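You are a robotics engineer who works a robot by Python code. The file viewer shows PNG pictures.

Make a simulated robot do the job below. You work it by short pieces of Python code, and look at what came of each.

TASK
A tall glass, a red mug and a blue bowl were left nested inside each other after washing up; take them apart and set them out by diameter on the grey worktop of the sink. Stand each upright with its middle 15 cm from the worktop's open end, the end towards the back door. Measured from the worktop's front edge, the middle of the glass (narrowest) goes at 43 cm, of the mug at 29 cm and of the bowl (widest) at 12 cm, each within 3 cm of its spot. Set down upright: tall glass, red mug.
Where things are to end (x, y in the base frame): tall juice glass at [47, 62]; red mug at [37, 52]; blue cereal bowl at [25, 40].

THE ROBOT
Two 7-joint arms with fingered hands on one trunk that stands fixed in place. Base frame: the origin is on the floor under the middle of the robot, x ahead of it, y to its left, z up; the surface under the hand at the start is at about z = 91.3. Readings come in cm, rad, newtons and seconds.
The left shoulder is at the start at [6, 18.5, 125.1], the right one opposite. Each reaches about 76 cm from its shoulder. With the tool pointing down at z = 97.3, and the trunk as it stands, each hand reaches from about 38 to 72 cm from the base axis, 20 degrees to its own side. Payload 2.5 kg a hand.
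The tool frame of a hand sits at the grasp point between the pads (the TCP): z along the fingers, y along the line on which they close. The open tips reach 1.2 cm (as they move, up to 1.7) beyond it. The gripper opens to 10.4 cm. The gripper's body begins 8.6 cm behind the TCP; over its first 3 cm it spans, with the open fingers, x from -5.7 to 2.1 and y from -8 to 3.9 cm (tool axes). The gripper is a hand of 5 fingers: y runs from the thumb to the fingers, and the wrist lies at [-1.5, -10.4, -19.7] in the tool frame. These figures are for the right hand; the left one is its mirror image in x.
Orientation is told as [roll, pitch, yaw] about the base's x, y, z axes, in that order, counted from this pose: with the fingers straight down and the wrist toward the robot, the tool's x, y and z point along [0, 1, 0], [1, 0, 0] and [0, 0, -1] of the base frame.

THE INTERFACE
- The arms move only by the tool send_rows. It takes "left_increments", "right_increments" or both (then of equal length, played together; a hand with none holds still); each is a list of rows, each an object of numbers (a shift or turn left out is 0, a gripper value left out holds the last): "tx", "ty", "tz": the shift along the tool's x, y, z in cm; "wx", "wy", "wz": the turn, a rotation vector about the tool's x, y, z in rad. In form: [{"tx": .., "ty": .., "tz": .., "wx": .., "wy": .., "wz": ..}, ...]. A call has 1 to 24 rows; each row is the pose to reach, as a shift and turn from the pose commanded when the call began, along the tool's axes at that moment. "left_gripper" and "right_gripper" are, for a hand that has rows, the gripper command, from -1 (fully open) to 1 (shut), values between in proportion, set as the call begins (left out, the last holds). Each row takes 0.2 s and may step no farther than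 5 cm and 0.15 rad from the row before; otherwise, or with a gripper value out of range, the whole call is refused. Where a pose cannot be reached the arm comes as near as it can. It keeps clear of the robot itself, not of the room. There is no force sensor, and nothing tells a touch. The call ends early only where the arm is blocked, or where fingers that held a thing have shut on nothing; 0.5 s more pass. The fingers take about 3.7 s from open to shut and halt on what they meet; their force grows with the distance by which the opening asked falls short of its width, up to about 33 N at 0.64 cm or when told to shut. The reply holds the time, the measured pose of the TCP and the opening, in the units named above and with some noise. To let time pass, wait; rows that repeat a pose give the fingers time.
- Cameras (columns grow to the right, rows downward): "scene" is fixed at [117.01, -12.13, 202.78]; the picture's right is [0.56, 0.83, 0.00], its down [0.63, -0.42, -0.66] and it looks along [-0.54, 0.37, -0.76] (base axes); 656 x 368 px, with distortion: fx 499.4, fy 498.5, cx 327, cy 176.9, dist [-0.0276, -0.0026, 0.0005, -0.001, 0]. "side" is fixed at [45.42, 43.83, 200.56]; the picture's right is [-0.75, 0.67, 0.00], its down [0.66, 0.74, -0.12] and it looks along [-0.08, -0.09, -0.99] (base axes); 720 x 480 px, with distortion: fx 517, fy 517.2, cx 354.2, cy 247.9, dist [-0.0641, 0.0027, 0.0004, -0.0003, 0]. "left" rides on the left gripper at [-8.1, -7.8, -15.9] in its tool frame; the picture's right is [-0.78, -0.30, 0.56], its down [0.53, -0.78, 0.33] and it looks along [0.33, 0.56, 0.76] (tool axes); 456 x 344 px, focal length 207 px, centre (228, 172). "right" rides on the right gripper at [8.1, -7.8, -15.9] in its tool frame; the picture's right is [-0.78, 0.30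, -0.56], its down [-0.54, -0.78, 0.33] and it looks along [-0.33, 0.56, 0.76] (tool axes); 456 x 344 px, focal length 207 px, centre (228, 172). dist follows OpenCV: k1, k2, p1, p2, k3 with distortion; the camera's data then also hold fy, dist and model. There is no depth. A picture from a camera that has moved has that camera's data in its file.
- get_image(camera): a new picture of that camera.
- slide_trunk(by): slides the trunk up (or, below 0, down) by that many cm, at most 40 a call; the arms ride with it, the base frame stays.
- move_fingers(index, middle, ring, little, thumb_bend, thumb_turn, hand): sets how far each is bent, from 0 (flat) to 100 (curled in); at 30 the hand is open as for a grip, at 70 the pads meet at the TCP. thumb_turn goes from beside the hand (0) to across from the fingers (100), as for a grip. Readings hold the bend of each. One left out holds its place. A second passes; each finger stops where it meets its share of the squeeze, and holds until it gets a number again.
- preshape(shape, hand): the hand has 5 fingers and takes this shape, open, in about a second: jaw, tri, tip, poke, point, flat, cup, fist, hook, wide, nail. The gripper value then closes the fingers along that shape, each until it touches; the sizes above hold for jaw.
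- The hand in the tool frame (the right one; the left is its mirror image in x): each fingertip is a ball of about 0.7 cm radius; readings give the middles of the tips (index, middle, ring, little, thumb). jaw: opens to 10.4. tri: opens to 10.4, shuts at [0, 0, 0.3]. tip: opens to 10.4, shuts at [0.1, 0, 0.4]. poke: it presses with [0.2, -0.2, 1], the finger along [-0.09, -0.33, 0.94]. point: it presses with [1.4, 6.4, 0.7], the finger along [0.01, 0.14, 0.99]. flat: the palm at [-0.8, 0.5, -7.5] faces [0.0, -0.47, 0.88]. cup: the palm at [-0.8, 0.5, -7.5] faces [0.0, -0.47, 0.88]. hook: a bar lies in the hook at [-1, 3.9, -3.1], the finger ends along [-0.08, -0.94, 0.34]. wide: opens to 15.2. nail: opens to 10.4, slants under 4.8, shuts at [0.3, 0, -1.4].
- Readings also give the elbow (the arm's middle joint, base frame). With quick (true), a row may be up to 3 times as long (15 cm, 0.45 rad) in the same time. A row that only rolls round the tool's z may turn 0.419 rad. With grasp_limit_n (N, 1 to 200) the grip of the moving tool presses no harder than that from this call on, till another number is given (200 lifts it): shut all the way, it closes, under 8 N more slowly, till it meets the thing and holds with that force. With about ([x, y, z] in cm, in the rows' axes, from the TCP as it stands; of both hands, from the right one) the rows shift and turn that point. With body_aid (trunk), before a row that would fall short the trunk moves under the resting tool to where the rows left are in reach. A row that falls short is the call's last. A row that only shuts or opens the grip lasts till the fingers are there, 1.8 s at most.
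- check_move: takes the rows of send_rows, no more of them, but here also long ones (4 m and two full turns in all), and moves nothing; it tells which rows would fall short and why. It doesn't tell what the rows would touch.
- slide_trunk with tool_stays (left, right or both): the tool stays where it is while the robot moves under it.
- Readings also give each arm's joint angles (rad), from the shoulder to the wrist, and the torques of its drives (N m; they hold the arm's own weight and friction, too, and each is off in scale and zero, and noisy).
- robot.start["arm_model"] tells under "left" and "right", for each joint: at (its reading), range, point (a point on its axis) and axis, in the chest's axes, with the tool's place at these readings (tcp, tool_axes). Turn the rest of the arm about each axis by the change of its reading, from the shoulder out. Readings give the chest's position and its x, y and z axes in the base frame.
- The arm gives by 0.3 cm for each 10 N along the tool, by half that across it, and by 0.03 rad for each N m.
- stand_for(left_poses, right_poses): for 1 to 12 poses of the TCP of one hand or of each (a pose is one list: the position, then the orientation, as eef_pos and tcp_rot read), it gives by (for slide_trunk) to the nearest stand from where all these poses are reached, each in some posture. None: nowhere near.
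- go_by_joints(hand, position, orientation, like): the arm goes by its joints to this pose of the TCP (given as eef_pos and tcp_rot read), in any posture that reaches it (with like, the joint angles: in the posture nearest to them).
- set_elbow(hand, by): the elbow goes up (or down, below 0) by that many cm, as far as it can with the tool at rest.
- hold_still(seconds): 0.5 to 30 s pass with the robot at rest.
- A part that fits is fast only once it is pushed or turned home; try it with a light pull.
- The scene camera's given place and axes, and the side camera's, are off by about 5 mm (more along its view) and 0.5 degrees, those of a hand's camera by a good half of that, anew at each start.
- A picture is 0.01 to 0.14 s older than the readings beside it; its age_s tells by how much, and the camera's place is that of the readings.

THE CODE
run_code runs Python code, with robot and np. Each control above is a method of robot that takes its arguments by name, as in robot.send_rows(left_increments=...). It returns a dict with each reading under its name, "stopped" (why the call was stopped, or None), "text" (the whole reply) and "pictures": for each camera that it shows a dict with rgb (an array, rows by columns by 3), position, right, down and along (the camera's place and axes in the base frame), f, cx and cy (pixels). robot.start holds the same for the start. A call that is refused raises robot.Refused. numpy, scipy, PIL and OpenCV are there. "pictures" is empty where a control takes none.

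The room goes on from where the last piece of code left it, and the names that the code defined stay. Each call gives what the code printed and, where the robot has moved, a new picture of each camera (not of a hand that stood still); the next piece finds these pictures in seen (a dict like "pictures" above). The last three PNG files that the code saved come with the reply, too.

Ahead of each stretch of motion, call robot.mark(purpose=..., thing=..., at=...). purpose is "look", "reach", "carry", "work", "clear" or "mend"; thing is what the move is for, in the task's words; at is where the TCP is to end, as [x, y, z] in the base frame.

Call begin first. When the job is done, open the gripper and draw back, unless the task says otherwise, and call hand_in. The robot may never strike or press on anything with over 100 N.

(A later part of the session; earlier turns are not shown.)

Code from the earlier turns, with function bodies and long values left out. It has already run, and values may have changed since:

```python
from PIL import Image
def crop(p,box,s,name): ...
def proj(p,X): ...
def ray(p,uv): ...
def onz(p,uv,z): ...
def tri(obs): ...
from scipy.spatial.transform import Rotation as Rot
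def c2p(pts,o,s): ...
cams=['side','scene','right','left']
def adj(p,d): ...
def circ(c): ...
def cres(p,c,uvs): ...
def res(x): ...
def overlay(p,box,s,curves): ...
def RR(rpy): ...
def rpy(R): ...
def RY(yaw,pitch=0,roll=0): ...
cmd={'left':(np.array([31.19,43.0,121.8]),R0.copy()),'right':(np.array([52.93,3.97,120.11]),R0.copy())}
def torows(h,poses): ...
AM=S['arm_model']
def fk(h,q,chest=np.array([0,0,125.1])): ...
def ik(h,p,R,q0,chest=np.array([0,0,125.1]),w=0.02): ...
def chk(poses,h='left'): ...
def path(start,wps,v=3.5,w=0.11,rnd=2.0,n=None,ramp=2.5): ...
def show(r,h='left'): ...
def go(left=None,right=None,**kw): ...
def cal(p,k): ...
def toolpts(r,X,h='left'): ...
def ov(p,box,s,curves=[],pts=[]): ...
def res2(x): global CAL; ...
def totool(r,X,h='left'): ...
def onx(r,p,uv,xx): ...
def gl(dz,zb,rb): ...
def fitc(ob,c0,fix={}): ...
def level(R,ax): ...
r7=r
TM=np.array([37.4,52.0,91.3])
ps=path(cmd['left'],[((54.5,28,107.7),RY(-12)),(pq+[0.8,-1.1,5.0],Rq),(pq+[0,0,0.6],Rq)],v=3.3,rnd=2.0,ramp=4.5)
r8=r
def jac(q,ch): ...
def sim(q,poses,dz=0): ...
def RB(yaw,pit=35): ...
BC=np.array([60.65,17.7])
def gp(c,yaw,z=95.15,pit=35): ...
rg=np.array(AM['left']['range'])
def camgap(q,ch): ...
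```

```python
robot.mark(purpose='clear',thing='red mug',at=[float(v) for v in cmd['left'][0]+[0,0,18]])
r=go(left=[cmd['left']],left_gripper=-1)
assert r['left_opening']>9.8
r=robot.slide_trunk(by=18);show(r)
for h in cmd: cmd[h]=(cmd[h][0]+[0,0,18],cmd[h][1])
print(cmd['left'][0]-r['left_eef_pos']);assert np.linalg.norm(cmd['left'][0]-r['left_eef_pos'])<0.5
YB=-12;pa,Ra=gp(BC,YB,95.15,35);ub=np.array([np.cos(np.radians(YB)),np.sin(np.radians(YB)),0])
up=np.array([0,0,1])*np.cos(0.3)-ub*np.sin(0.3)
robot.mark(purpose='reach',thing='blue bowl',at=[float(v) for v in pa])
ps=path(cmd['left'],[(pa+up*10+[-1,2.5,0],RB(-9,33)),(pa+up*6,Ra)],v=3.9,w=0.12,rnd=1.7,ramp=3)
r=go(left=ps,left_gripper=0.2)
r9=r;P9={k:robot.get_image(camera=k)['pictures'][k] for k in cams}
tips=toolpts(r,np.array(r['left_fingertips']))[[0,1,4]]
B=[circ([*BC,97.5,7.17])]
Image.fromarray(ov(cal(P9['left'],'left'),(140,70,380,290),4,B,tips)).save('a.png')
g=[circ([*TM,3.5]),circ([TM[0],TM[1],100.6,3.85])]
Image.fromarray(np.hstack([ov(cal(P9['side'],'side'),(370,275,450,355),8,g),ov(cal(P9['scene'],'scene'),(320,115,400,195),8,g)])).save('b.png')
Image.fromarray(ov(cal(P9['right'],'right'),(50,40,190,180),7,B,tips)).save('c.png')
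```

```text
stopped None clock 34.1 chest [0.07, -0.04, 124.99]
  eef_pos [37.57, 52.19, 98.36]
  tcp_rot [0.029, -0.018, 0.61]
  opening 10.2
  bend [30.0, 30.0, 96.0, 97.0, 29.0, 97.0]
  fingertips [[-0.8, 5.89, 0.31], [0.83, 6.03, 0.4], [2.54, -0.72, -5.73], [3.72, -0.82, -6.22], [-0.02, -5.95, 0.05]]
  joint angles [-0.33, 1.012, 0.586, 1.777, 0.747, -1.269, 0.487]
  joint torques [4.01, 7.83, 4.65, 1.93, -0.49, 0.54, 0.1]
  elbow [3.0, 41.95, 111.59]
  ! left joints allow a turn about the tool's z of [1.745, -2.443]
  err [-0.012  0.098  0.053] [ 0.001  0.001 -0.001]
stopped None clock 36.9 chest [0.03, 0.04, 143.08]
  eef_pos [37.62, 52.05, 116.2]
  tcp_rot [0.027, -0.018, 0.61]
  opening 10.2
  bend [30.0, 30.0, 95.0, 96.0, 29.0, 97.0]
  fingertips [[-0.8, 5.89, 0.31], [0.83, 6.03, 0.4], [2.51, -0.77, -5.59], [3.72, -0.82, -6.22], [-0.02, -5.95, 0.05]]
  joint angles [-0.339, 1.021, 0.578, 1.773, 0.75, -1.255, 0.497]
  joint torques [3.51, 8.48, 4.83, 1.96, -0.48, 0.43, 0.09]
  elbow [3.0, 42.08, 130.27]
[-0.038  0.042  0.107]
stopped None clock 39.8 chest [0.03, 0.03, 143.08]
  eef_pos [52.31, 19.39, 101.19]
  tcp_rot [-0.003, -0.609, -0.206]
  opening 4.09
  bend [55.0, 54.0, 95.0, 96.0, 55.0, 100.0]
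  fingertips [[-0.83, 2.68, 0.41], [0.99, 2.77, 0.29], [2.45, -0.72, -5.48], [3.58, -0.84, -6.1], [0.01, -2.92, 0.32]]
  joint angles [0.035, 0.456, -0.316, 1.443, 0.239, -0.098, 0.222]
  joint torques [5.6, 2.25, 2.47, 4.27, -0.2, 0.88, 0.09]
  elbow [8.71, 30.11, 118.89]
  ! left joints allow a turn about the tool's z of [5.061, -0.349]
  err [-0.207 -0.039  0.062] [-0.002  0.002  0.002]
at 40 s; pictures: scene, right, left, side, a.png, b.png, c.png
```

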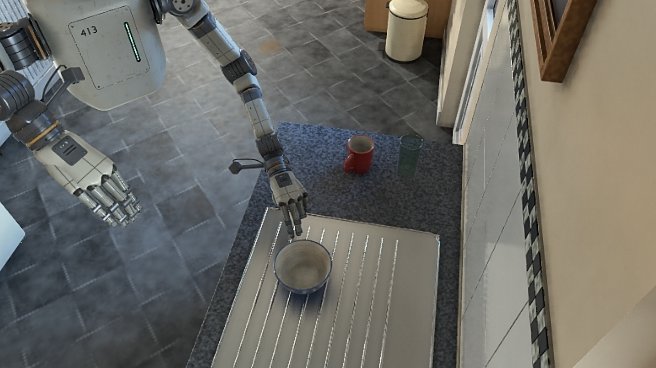

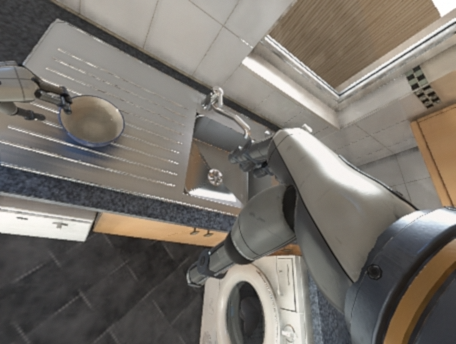

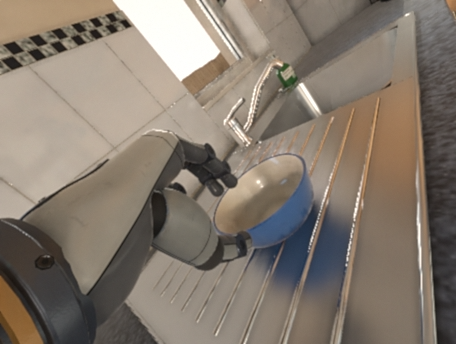

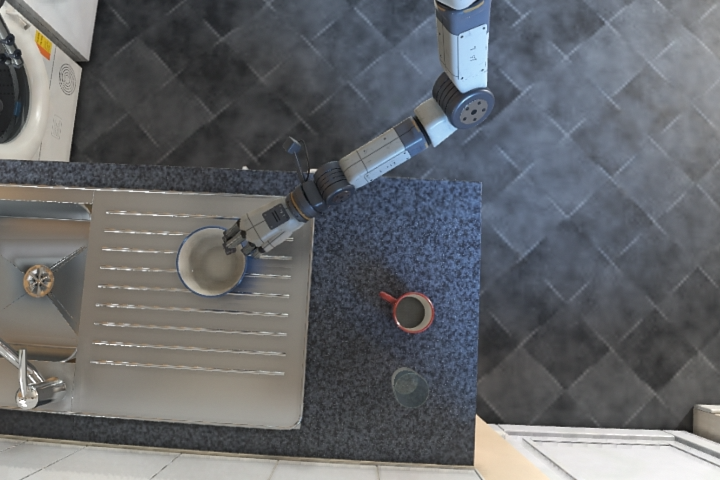

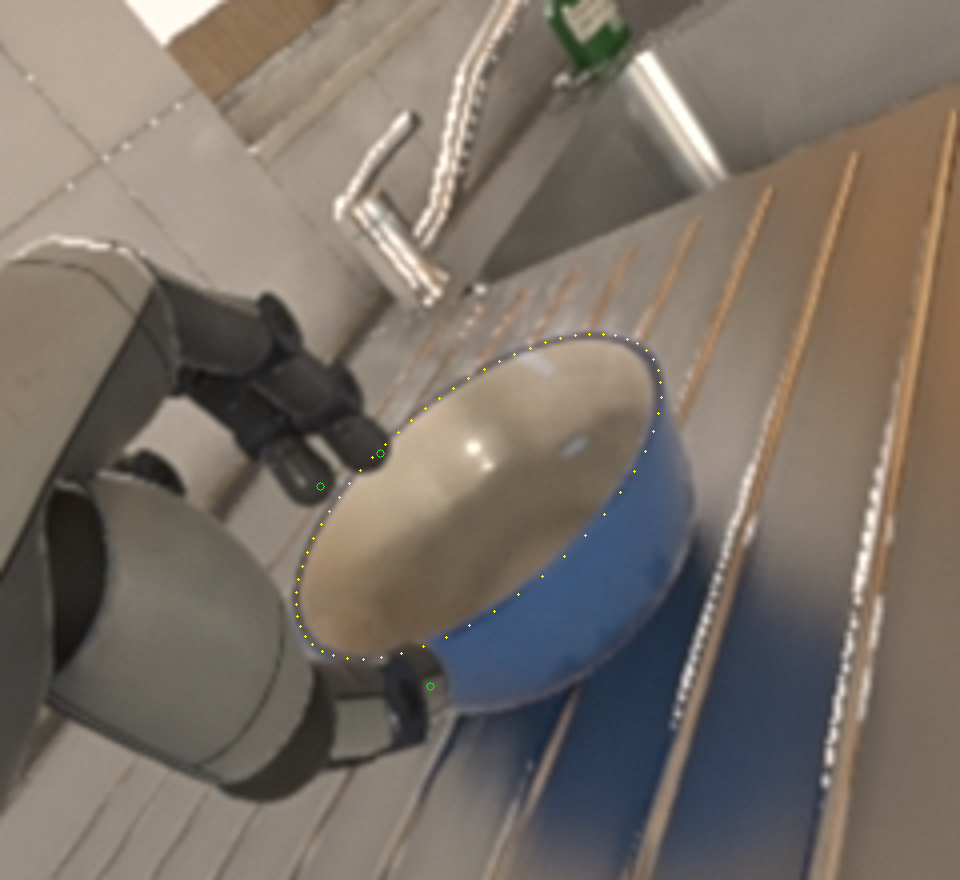

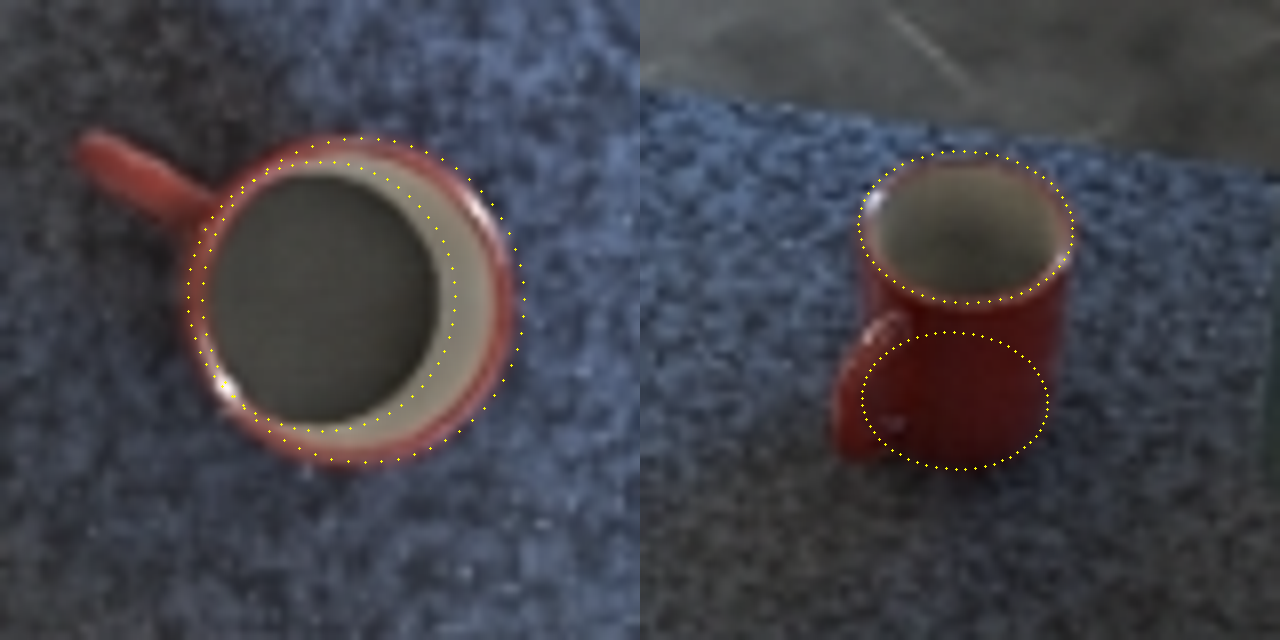

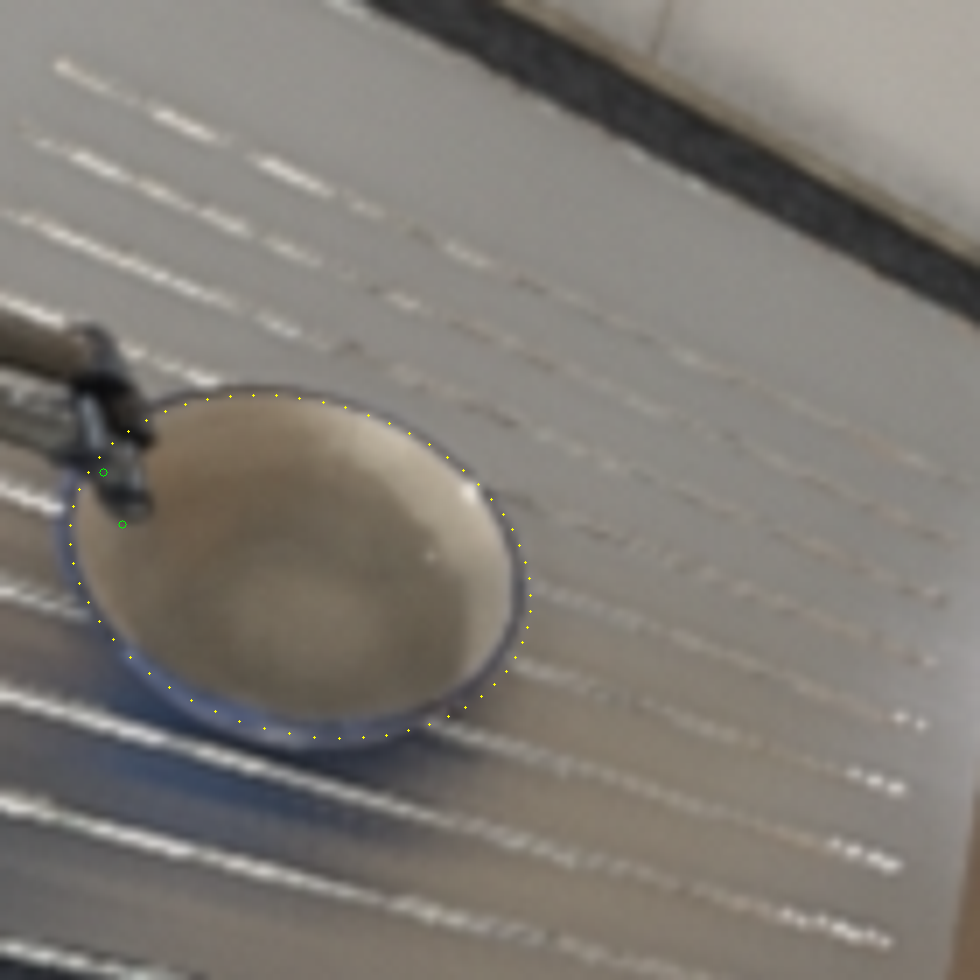

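```python
r=go(left=path(cmd['left'],[(pa,Ra)],v=2.0,ramp=2),left_gripper=0.42)
r=go(left=[cmd['left']],left_gripper=1,grasp_limit_n=32)
r10=r;P10={k:robot.get_image(camera=k)['pictures'][k] for k in cams}
tips=toolpts(r,np.array(r['left_fingertips']))[[0,1,4]]
Image.fromarray(ov(cal(P10['left'],'left'),(140,90,340,290),5,B,tips)).save('a.png')
Image.fromarray(np.hstack([ov(cal(P10['side'],'side'),(170,215,270,305),7,B),ov(cal(P10['scene'],'scene'),(255,210,355,300),7,B)])).save('b.png')
Image.fromarray(ov(cal(P10['right'],'right'),(0,60,140,170),8,B,tips)).save('c.png')
```

```text
stopped None clock 41.2 chest [0.03, 0.03, 143.08]
  eef_pos [54.21, 18.99, 95.6]
  tcp_rot [-0.001, -0.612, -0.206]
  opening 3.04
  bend [58.0, 58.0, 95.0, 96.0, 58.0, 100.0]
  fingertips [[-0.82, 2.18, 0.43], [0.87, 2.13, 0.41], [2.45, -0.72, -5.48], [3.58, -0.84, -6.1], [-0.06, -2.3, 0.27]]
  joint angles [0.19, 0.375, -0.429, 1.056, 0.234, 0.134, 0.223]
  joint torques [6.48, 1.95, 2.13, 3.88, -0.06, 0.85, 0.09]
  elbow [12.59, 27.65, 118.58]
  ! left joints allow a turn about the tool's z of [5.061, -0.524]
  err [-0.041 -0.07   0.204] [-0.001 -0.001  0.003]
stopped None clock 42.7 chest [0.04, 0.04, 143.08]
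  eef_pos [54.25, 19.17, 95.44]
  tcp_rot [-0.001, -0.608, -0.206]
  opening 0.01
  bend [70.0, 70.0, 96.0, 97.0, 69.0, 100.0]
  fingertips [[-0.93, 0.44, 0.42], [0.74, 0.57, 0.32], [2.44, -0.69, -5.74], [3.62, -0.79, -6.27], [-0.04, -0.86, 0.29]]
  joint angles [0.19, 0.375, -0.429, 1.058, 0.234, 0.131, 0.222]
  joint torques [7.45, 1.72, 1.88, 3.94, -0.04, 1.21, 0.15]
  elbow [12.59, 27.65, 118.58]
  ! left joints allow a turn about the tool's z of [5.061, -0.524]
  err [-0.001  0.11   0.044] [-0.     0.003  0.003]
at 43 s; pictures: scene, left, side, a.png, b.png, c.png
```

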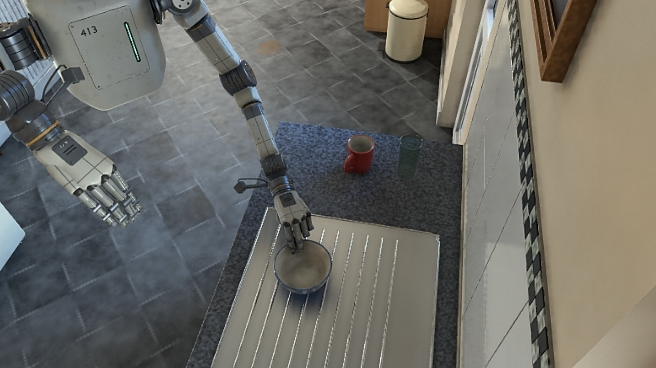

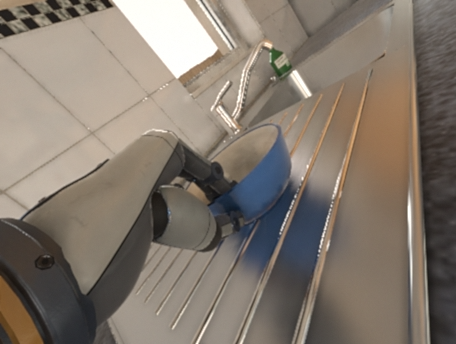

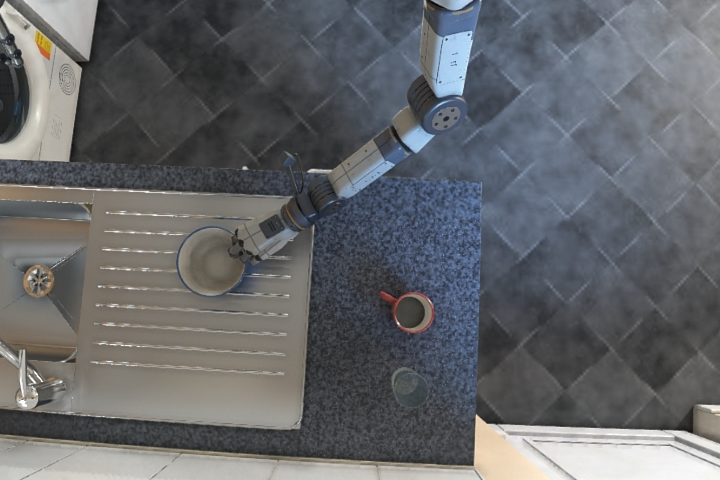

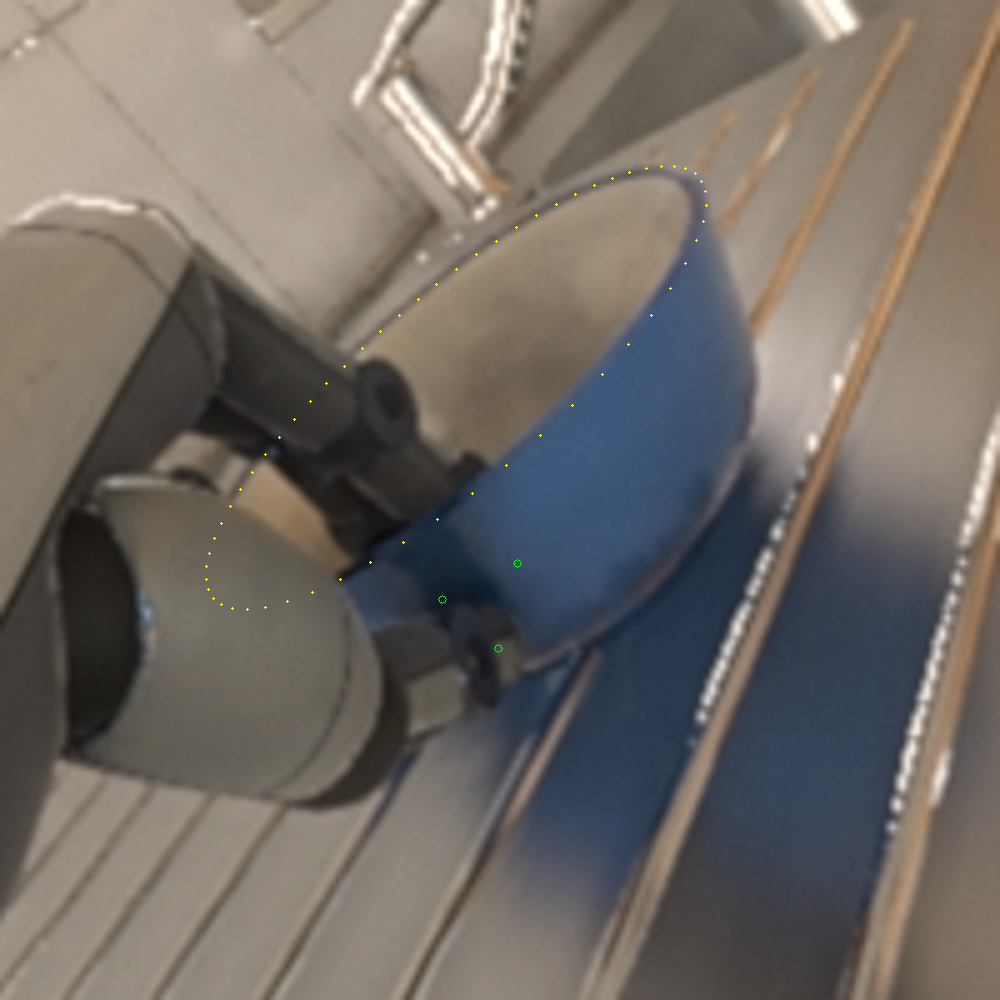

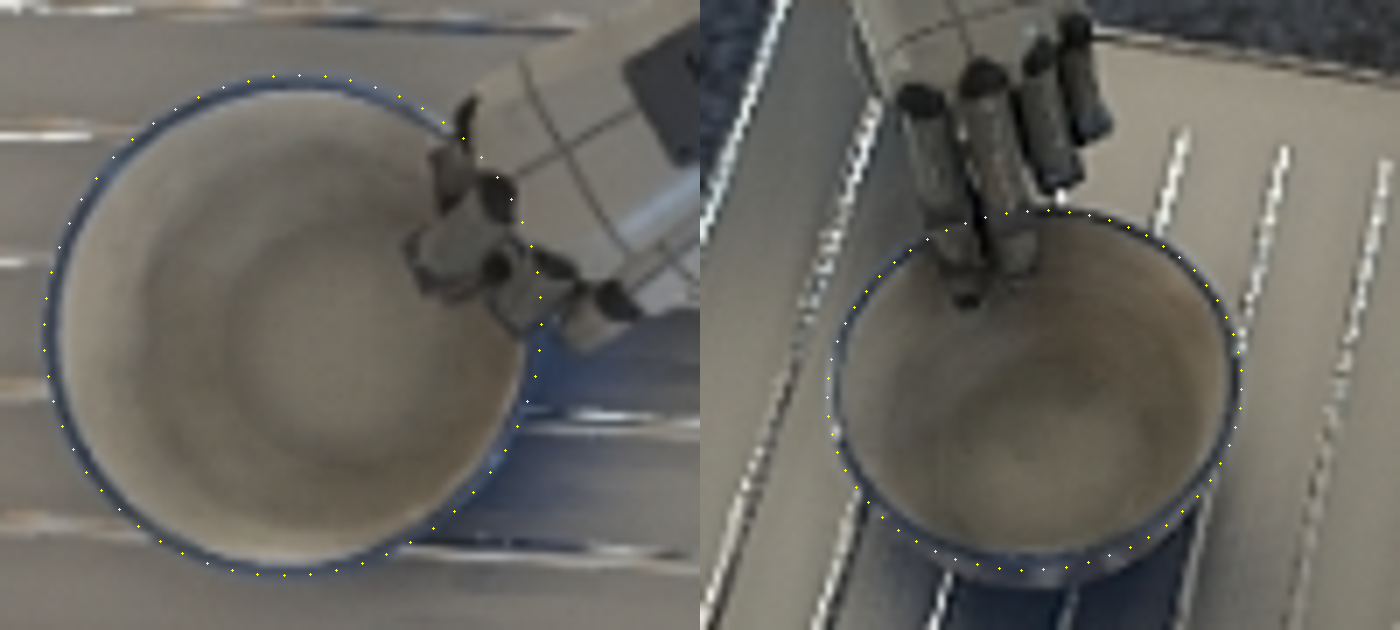

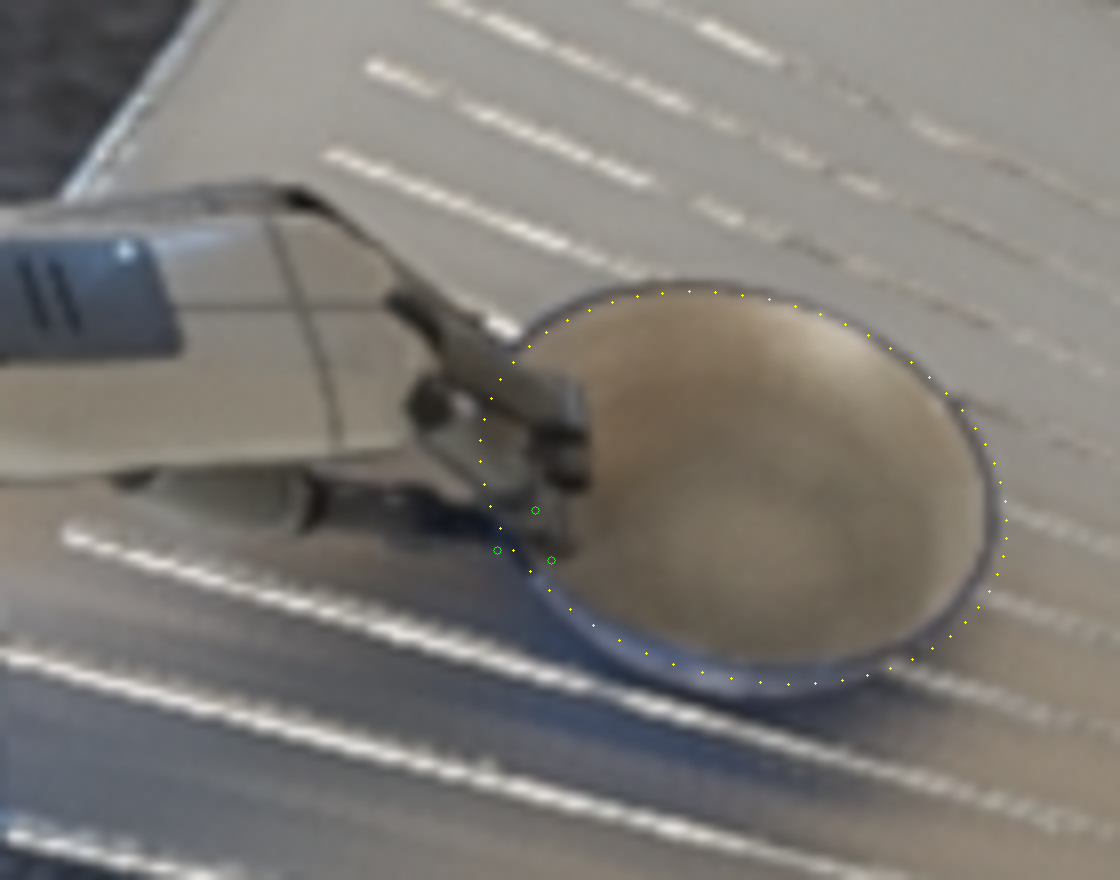

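```python
pb,Rb=gp((25.4,40),YB,94.75,35)
robot.mark(purpose='carry',thing='blue bowl',at=[float(v) for v in pb])
r=go(left=path(cmd['left'],[(pa+[0,0,3.5],Ra)],n=5,ramp=2))
r11=r;P11={k:robot.get_image(camera=k)['pictures'][k] for k in cams}
B2=[circ([*BC,97.5+3.5,7.17])]
Image.fromarray(ov(cal(P11['left'],'left'),(140,90,340,290),5,B2)).save('a.png')
Image.fromarray(np.hstack([ov(cal(P11['side'],'side'),(165,215,265,305),7,B2),ov(cal(P11['scene'],'scene'),(255,205,355,295),7,B2)])).save('b.png')
Image.fromarray(ov(cal(P11['right'],'right'),(0,60,140,170),8,B2)).save('c.png')
```

```text
stopped None clock 44.1 chest [0.05, 0.03, 143.08]
  eef_pos [54.14, 19.21, 98.83]
  tcp_rot [-0.002, -0.603, -0.206]
  opening 0.01
  bend [70.0, 70.0, 100.0, 100.0, 69.0, 100.0]
  fingertips [[-0.87, 0.21, 0.37], [0.8, 0.6, 0.48], [2.46, -0.4, -6.49], [3.65, -0.6, -6.99], [0.09, -0.78, 0.22]]
  joint angles [0.133, 0.421, -0.379, 1.267, 0.241, -0.019, 0.223]
  joint torques [7.71, 2.58, 3.09, 5.13, -0.15, 1.71, 0.14]
  elbow [10.77, 28.86, 118.87]
  ! left joints allow a turn about the tool's z of [5.061, -0.349]
  err [-0.111  0.15  -0.066] [0.    0.008 0.002]
at 44 s; pictures: scene, left, side, a.png, b.png, c.png
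```

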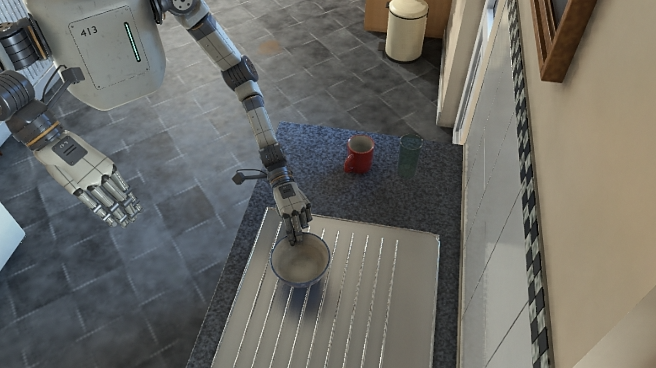

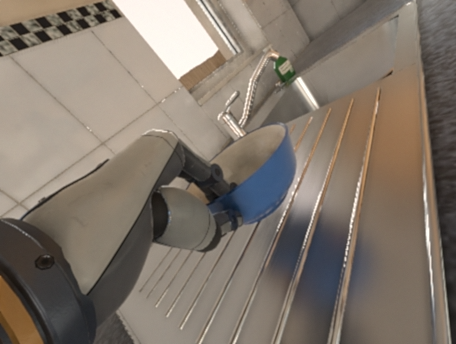

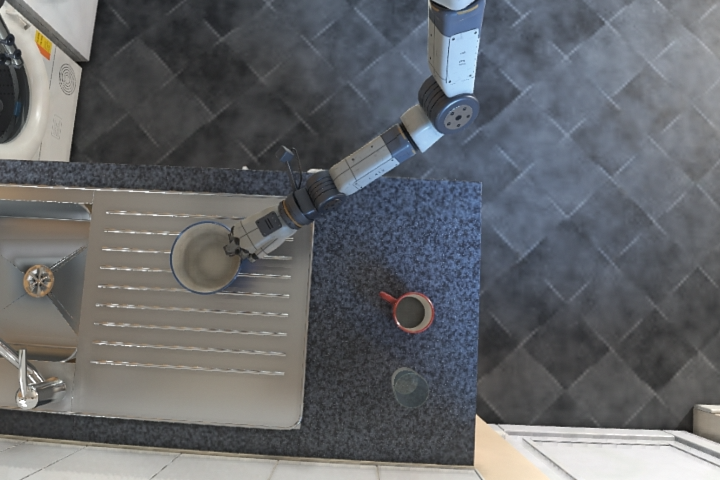

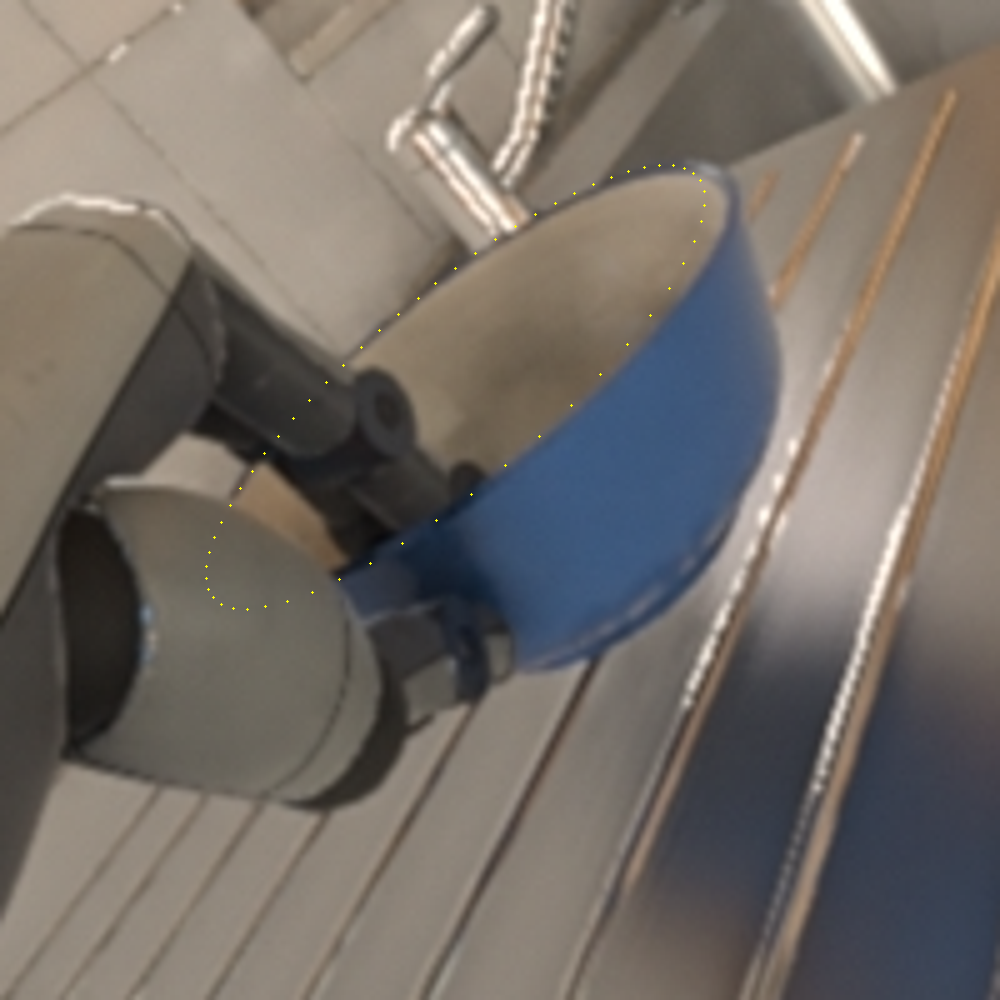

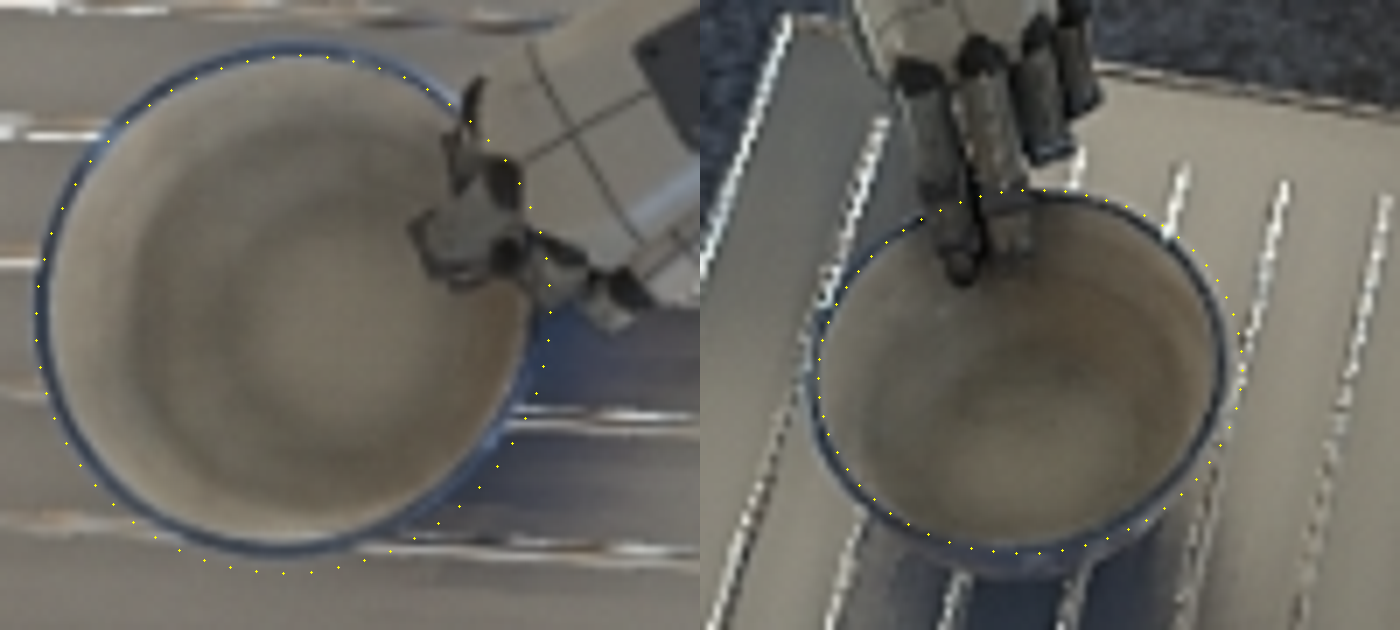

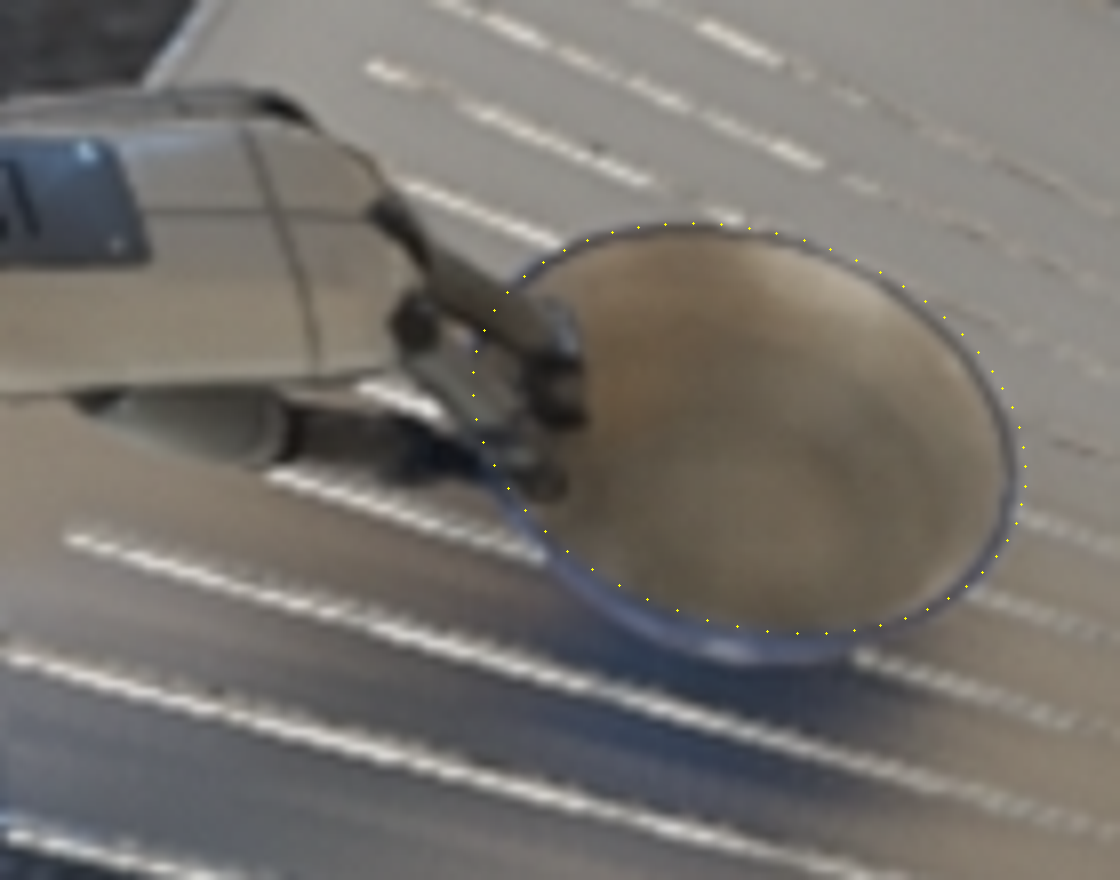

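```python
pb=np.array([19.05,41.9,94.9])
robot.mark(purpose='carry',thing='blue bowl',at=[float(v) for v in pb])
ps=path(cmd['left'],[(pb+[2.0,-1.3,3.6],Rb),(pb+[0,0,1.1],Rb)],v=2.6,rnd=1.5,ramp=4.5);print(len(ps))
r=go(left=ps)
r12=r;P12={k:robot.get_image(camera=k)['pictures'][k] for k in cams}
B3=[circ([25.4,40,r['left_eef_pos'][2]+2.1,7.17])]
Image.fromarray(ov(cal(P12['left'],'left'),(140,90,340,290),5,B3)).save('a.png')
Image.fromarray(np.hstack([ov(cal(P12['side'],'side'),(367,187,467,277),7,B3),ov(cal(P12['scene'],'scene'),(255,90,355,180),7,B3)])).save('b.png')
```

```text
21
stopped None clock 48.6 chest [0.03, 0.05, 143.08]
  eef_pos [18.99, 42.12, 96.02]
  tcp_rot [-0.005, -0.61, -0.203]
  opening 0.01
  bend [70.0, 70.0, 100.0, 100.0, 69.0, 100.0]
  fingertips [[-0.87, 0.21, 0.37], [0.8, 0.6, 0.48], [2.53, -0.36, -6.57], [3.65, -0.6, -6.99], [-0.02, -0.89, 0.25]]
  joint angles [-0.869, 0.806, -0.021, 1.096, 0.295, 1.031, 0.459]
  joint torques [-1.31, 4.85, 3.22, 0.72, 0.52, 1.49, 0.18]
  elbow [-6.88, 37.99, 129.65]
  ! left joints allow a turn about the tool's z of [2.793, -1.396]
  err [-0.06  0.22  0.02] [-0.004  0.002  0.004]
at 49 s; pictures: scene, left, side, a.png, b.png
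```

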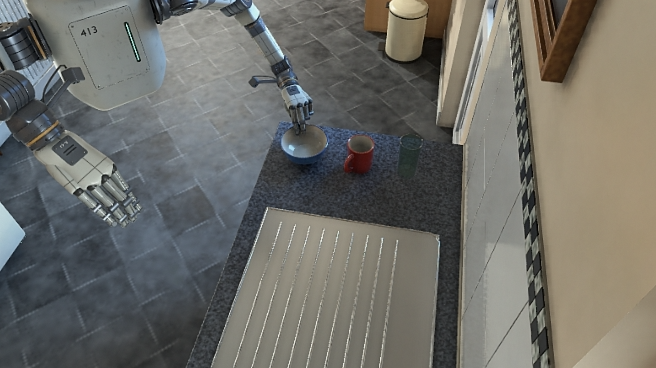

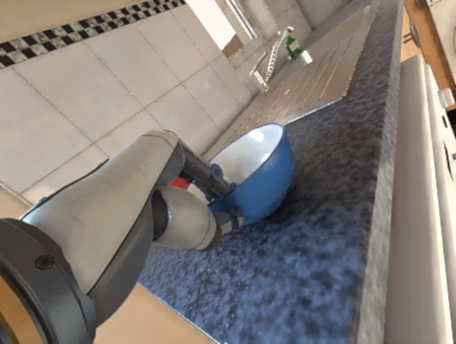

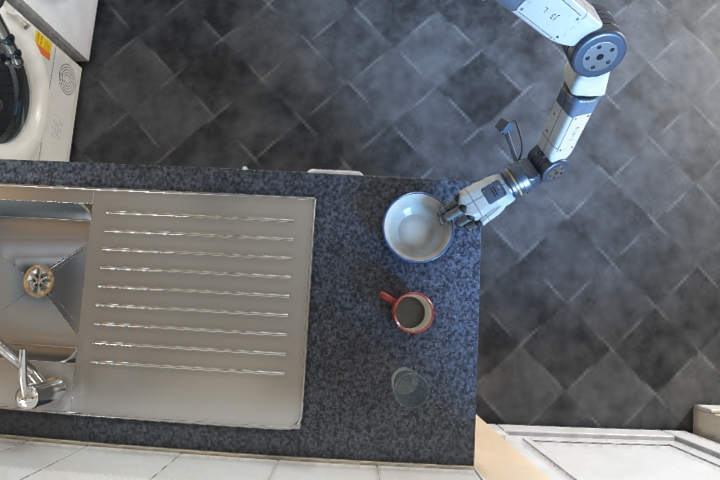

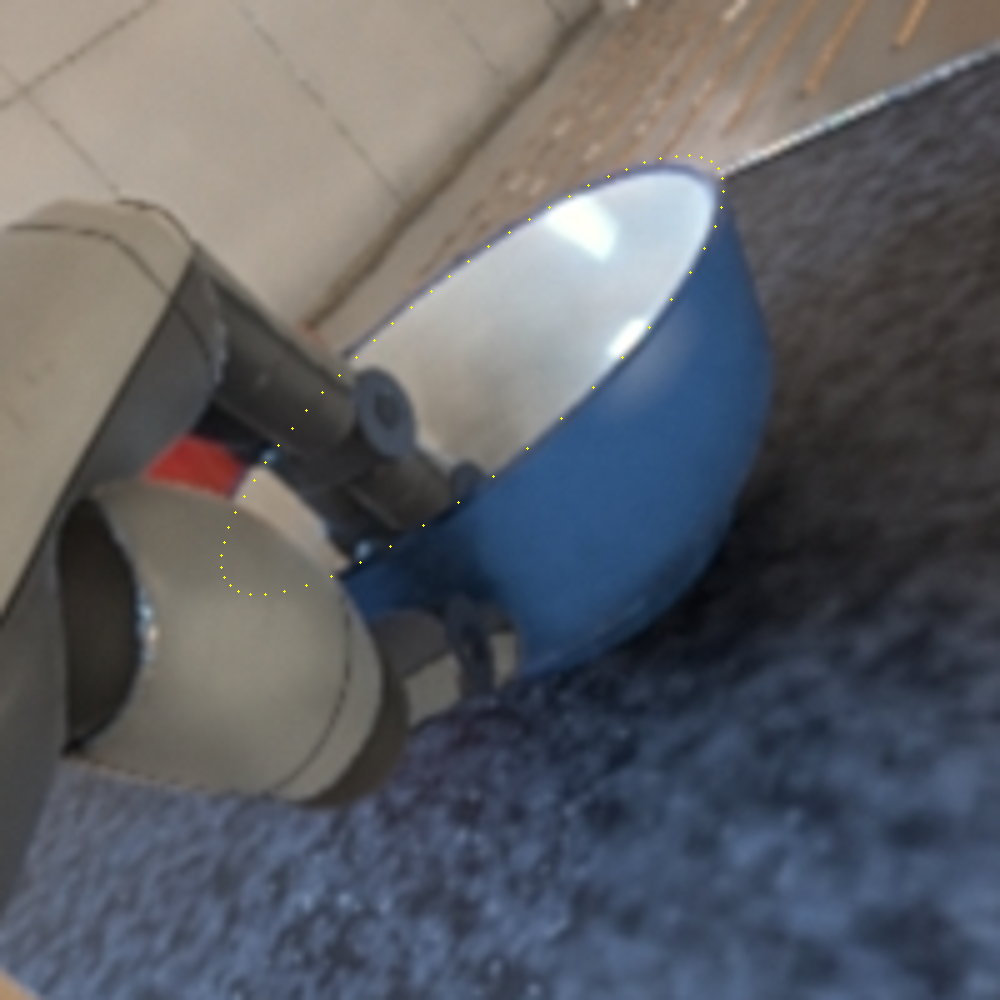

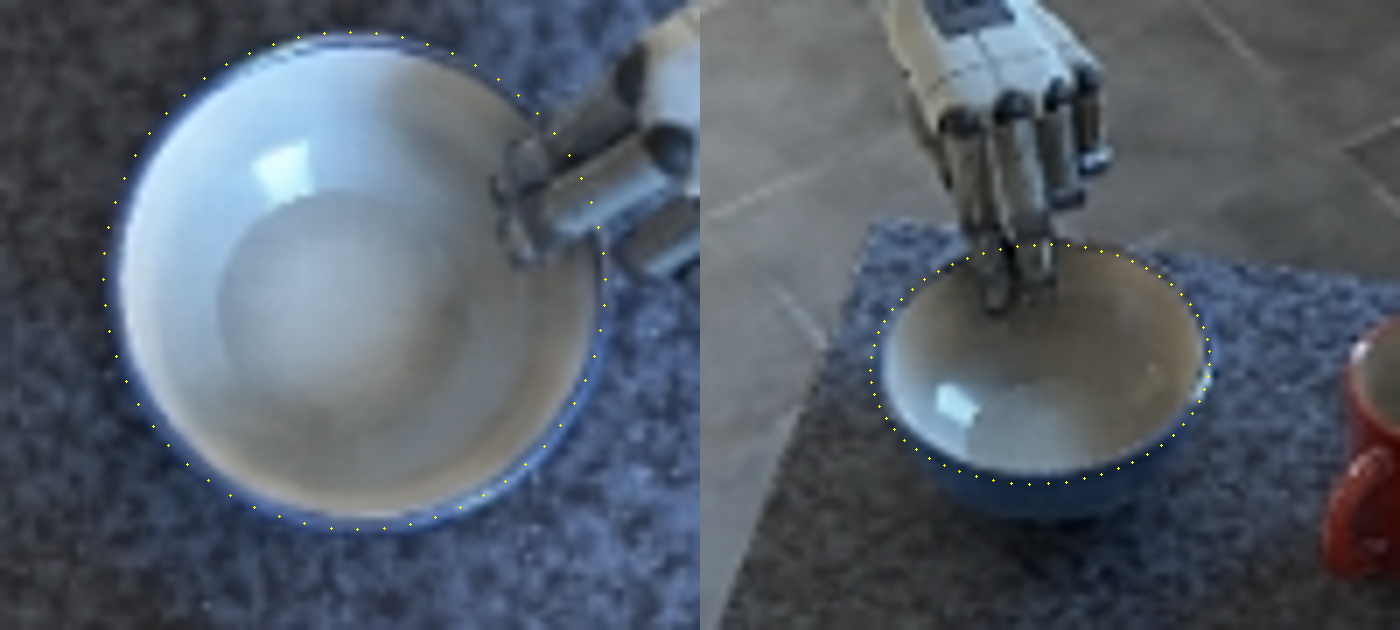

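```python
t0=np.array(r['left_joint torques'])
r=go(left=path(cmd['left'],[(pb,Rb)],n=4,ramp=1.5))
print(np.array(r['left_joint torques'])-t0)
```

```text
stopped None clock 49.9 chest [0.0, 0.02, 143.09]
  eef_pos [18.98, 41.87, 95.02]
  tcp_rot [-0.007, -0.612, -0.205]
  opening 0.01
  bend [70.0, 70.0, 100.0, 100.0, 69.0, 100.0]
  fingertips [[-0.87, 0.21, 0.37], [0.8, 0.6, 0.48], [2.53, -0.36, -6.57], [3.65, -0.6, -6.99], [-0.02, -0.89, 0.25]]
  joint angles [-0.808, 0.789, -0.056, 1.026, 0.274, 1.059, 0.468]
  joint torques [-0.87, 4.91, 2.1, -0.28, 0.22, 0.84, 0.12]
  elbow [-6.25, 37.33, 128.71]
  ! left joints allow a turn about the tool's z of [3.665, -1.396]
  err [-0.07 -0.03  0.12] [-0.006  0.     0.   ]
[ 0.44  0.06 -1.12 -1.   -0.3  -0.65 -0.06]
at 50 s; pictures: scene, left, side
```

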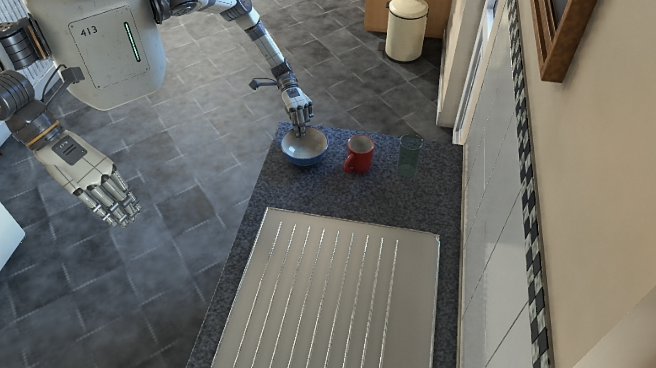

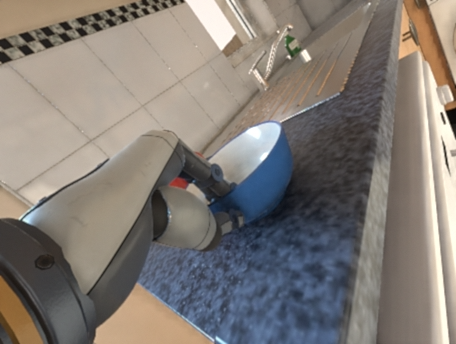

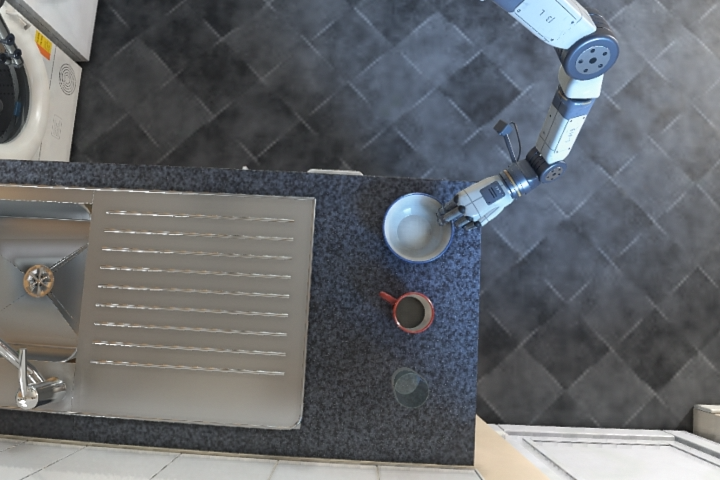

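```python
pe=np.array([17.5,45,115.])
ps=path(cmd['left'],[(pb+up*7,Rb),(pe,RB(YB,15))],v=3.0,w=0.1,rnd=1.5,ramp=3)
print(chk(ps),sim(r['left_joint angles'],ps,18)[[2,4,6,-1]])
assert 'every row' in chk(ps)
robot.mark(purpose='clear',thing='blue bowl',at=[float(v) for v in pe])
r=go(left=[cmd['left']],left_gripper=0.42)
assert r['left_opening']>2.4
r=go(left=ps,left_gripper=-1)
P13={k:robot.get_image(camera=k)['pictures'][k] for k in cams}
g=[circ([25,40,97.1,7.17]),circ([37,52,100.6,3.85]),circ([47,62,104.1,3.13])]
Image.fromarray(ov(cal(P13['side'],'side'),(340,165,500,425),4,g)).save('a.png')
Image.fromarray(ov(cal(P13['scene'],'scene'),(260,100,470,200),6,g)).save('b.png')
```

```text
every row is in reach [[-1.084  0.845  0.11   1.269  0.357  1.006  0.434]
 [-1.482  0.902  0.413  1.562  0.438  0.869  0.448]
 [-1.901  0.885  0.819  1.804  0.436  0.701  0.587]
 [-2.214  0.82   1.144  1.934  0.394  0.624  0.777]]
stopped None clock 51.4 chest [0.02, 0.03, 143.08]
  eef_pos [19.09, 41.69, 95.06]
  tcp_rot [-0.004, -0.613, -0.206]
  opening 3.14
  bend [59.0, 58.0, 95.0, 97.0, 58.0, 100.0]
  fingertips [[-0.88, 2.17, 0.45], [0.72, 2.27, 0.41], [2.51, -0.79, -5.67], [3.62, -0.79, -6.48], [-0.06, -2.27, 0.28]]
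  joint angles [-0.801, 0.785, -0.059, 1.021, 0.272, 1.061, 0.466]
  joint torques [-1.85, 5.03, 2.42, 0.28, 0.28, 0.87, 0.11]
  elbow [-6.38, 37.48, 128.46]
  ! left joints allow a turn about the tool's z of [3.665, -1.396]
  err [ 0.04 -0.21  0.16] [-0.004 -0.001  0.001]
stopped None clock 54.0 chest [0.02, 0.02, 143.06]
  eef_pos [17.54, 45.13, 115.08]
  tcp_rot [-0.005, -0.263, -0.205]
  opening 9.87
  bend [30.0, 30.0, 95.0, 96.0, 34.0, 97.0]
  fingertips [[-0.87, 5.9, 0.37], [0.84, 5.9, 0.4], [2.52, -0.74, -5.52], [3.65, -0.89, -6.11], [-0.01, -5.92, 0.23]]
  joint angles [-1.159, 0.428, 1.211, 1.929, -1.175, 1.054, 1.988]
  joint torques [-3.17, 3.02, 4.53, 1.24, 0.7, -0.4, 0.07]
  elbow [-15.64, 31.46, 132.85]
  ! left joints allow a turn about the tool's z of [4.363, -0.698]
  err [0.04 0.13 0.08] [-0.005 -0.     0.003]
at 54 s; pictures: scene, left, side, a.png, b.png
```

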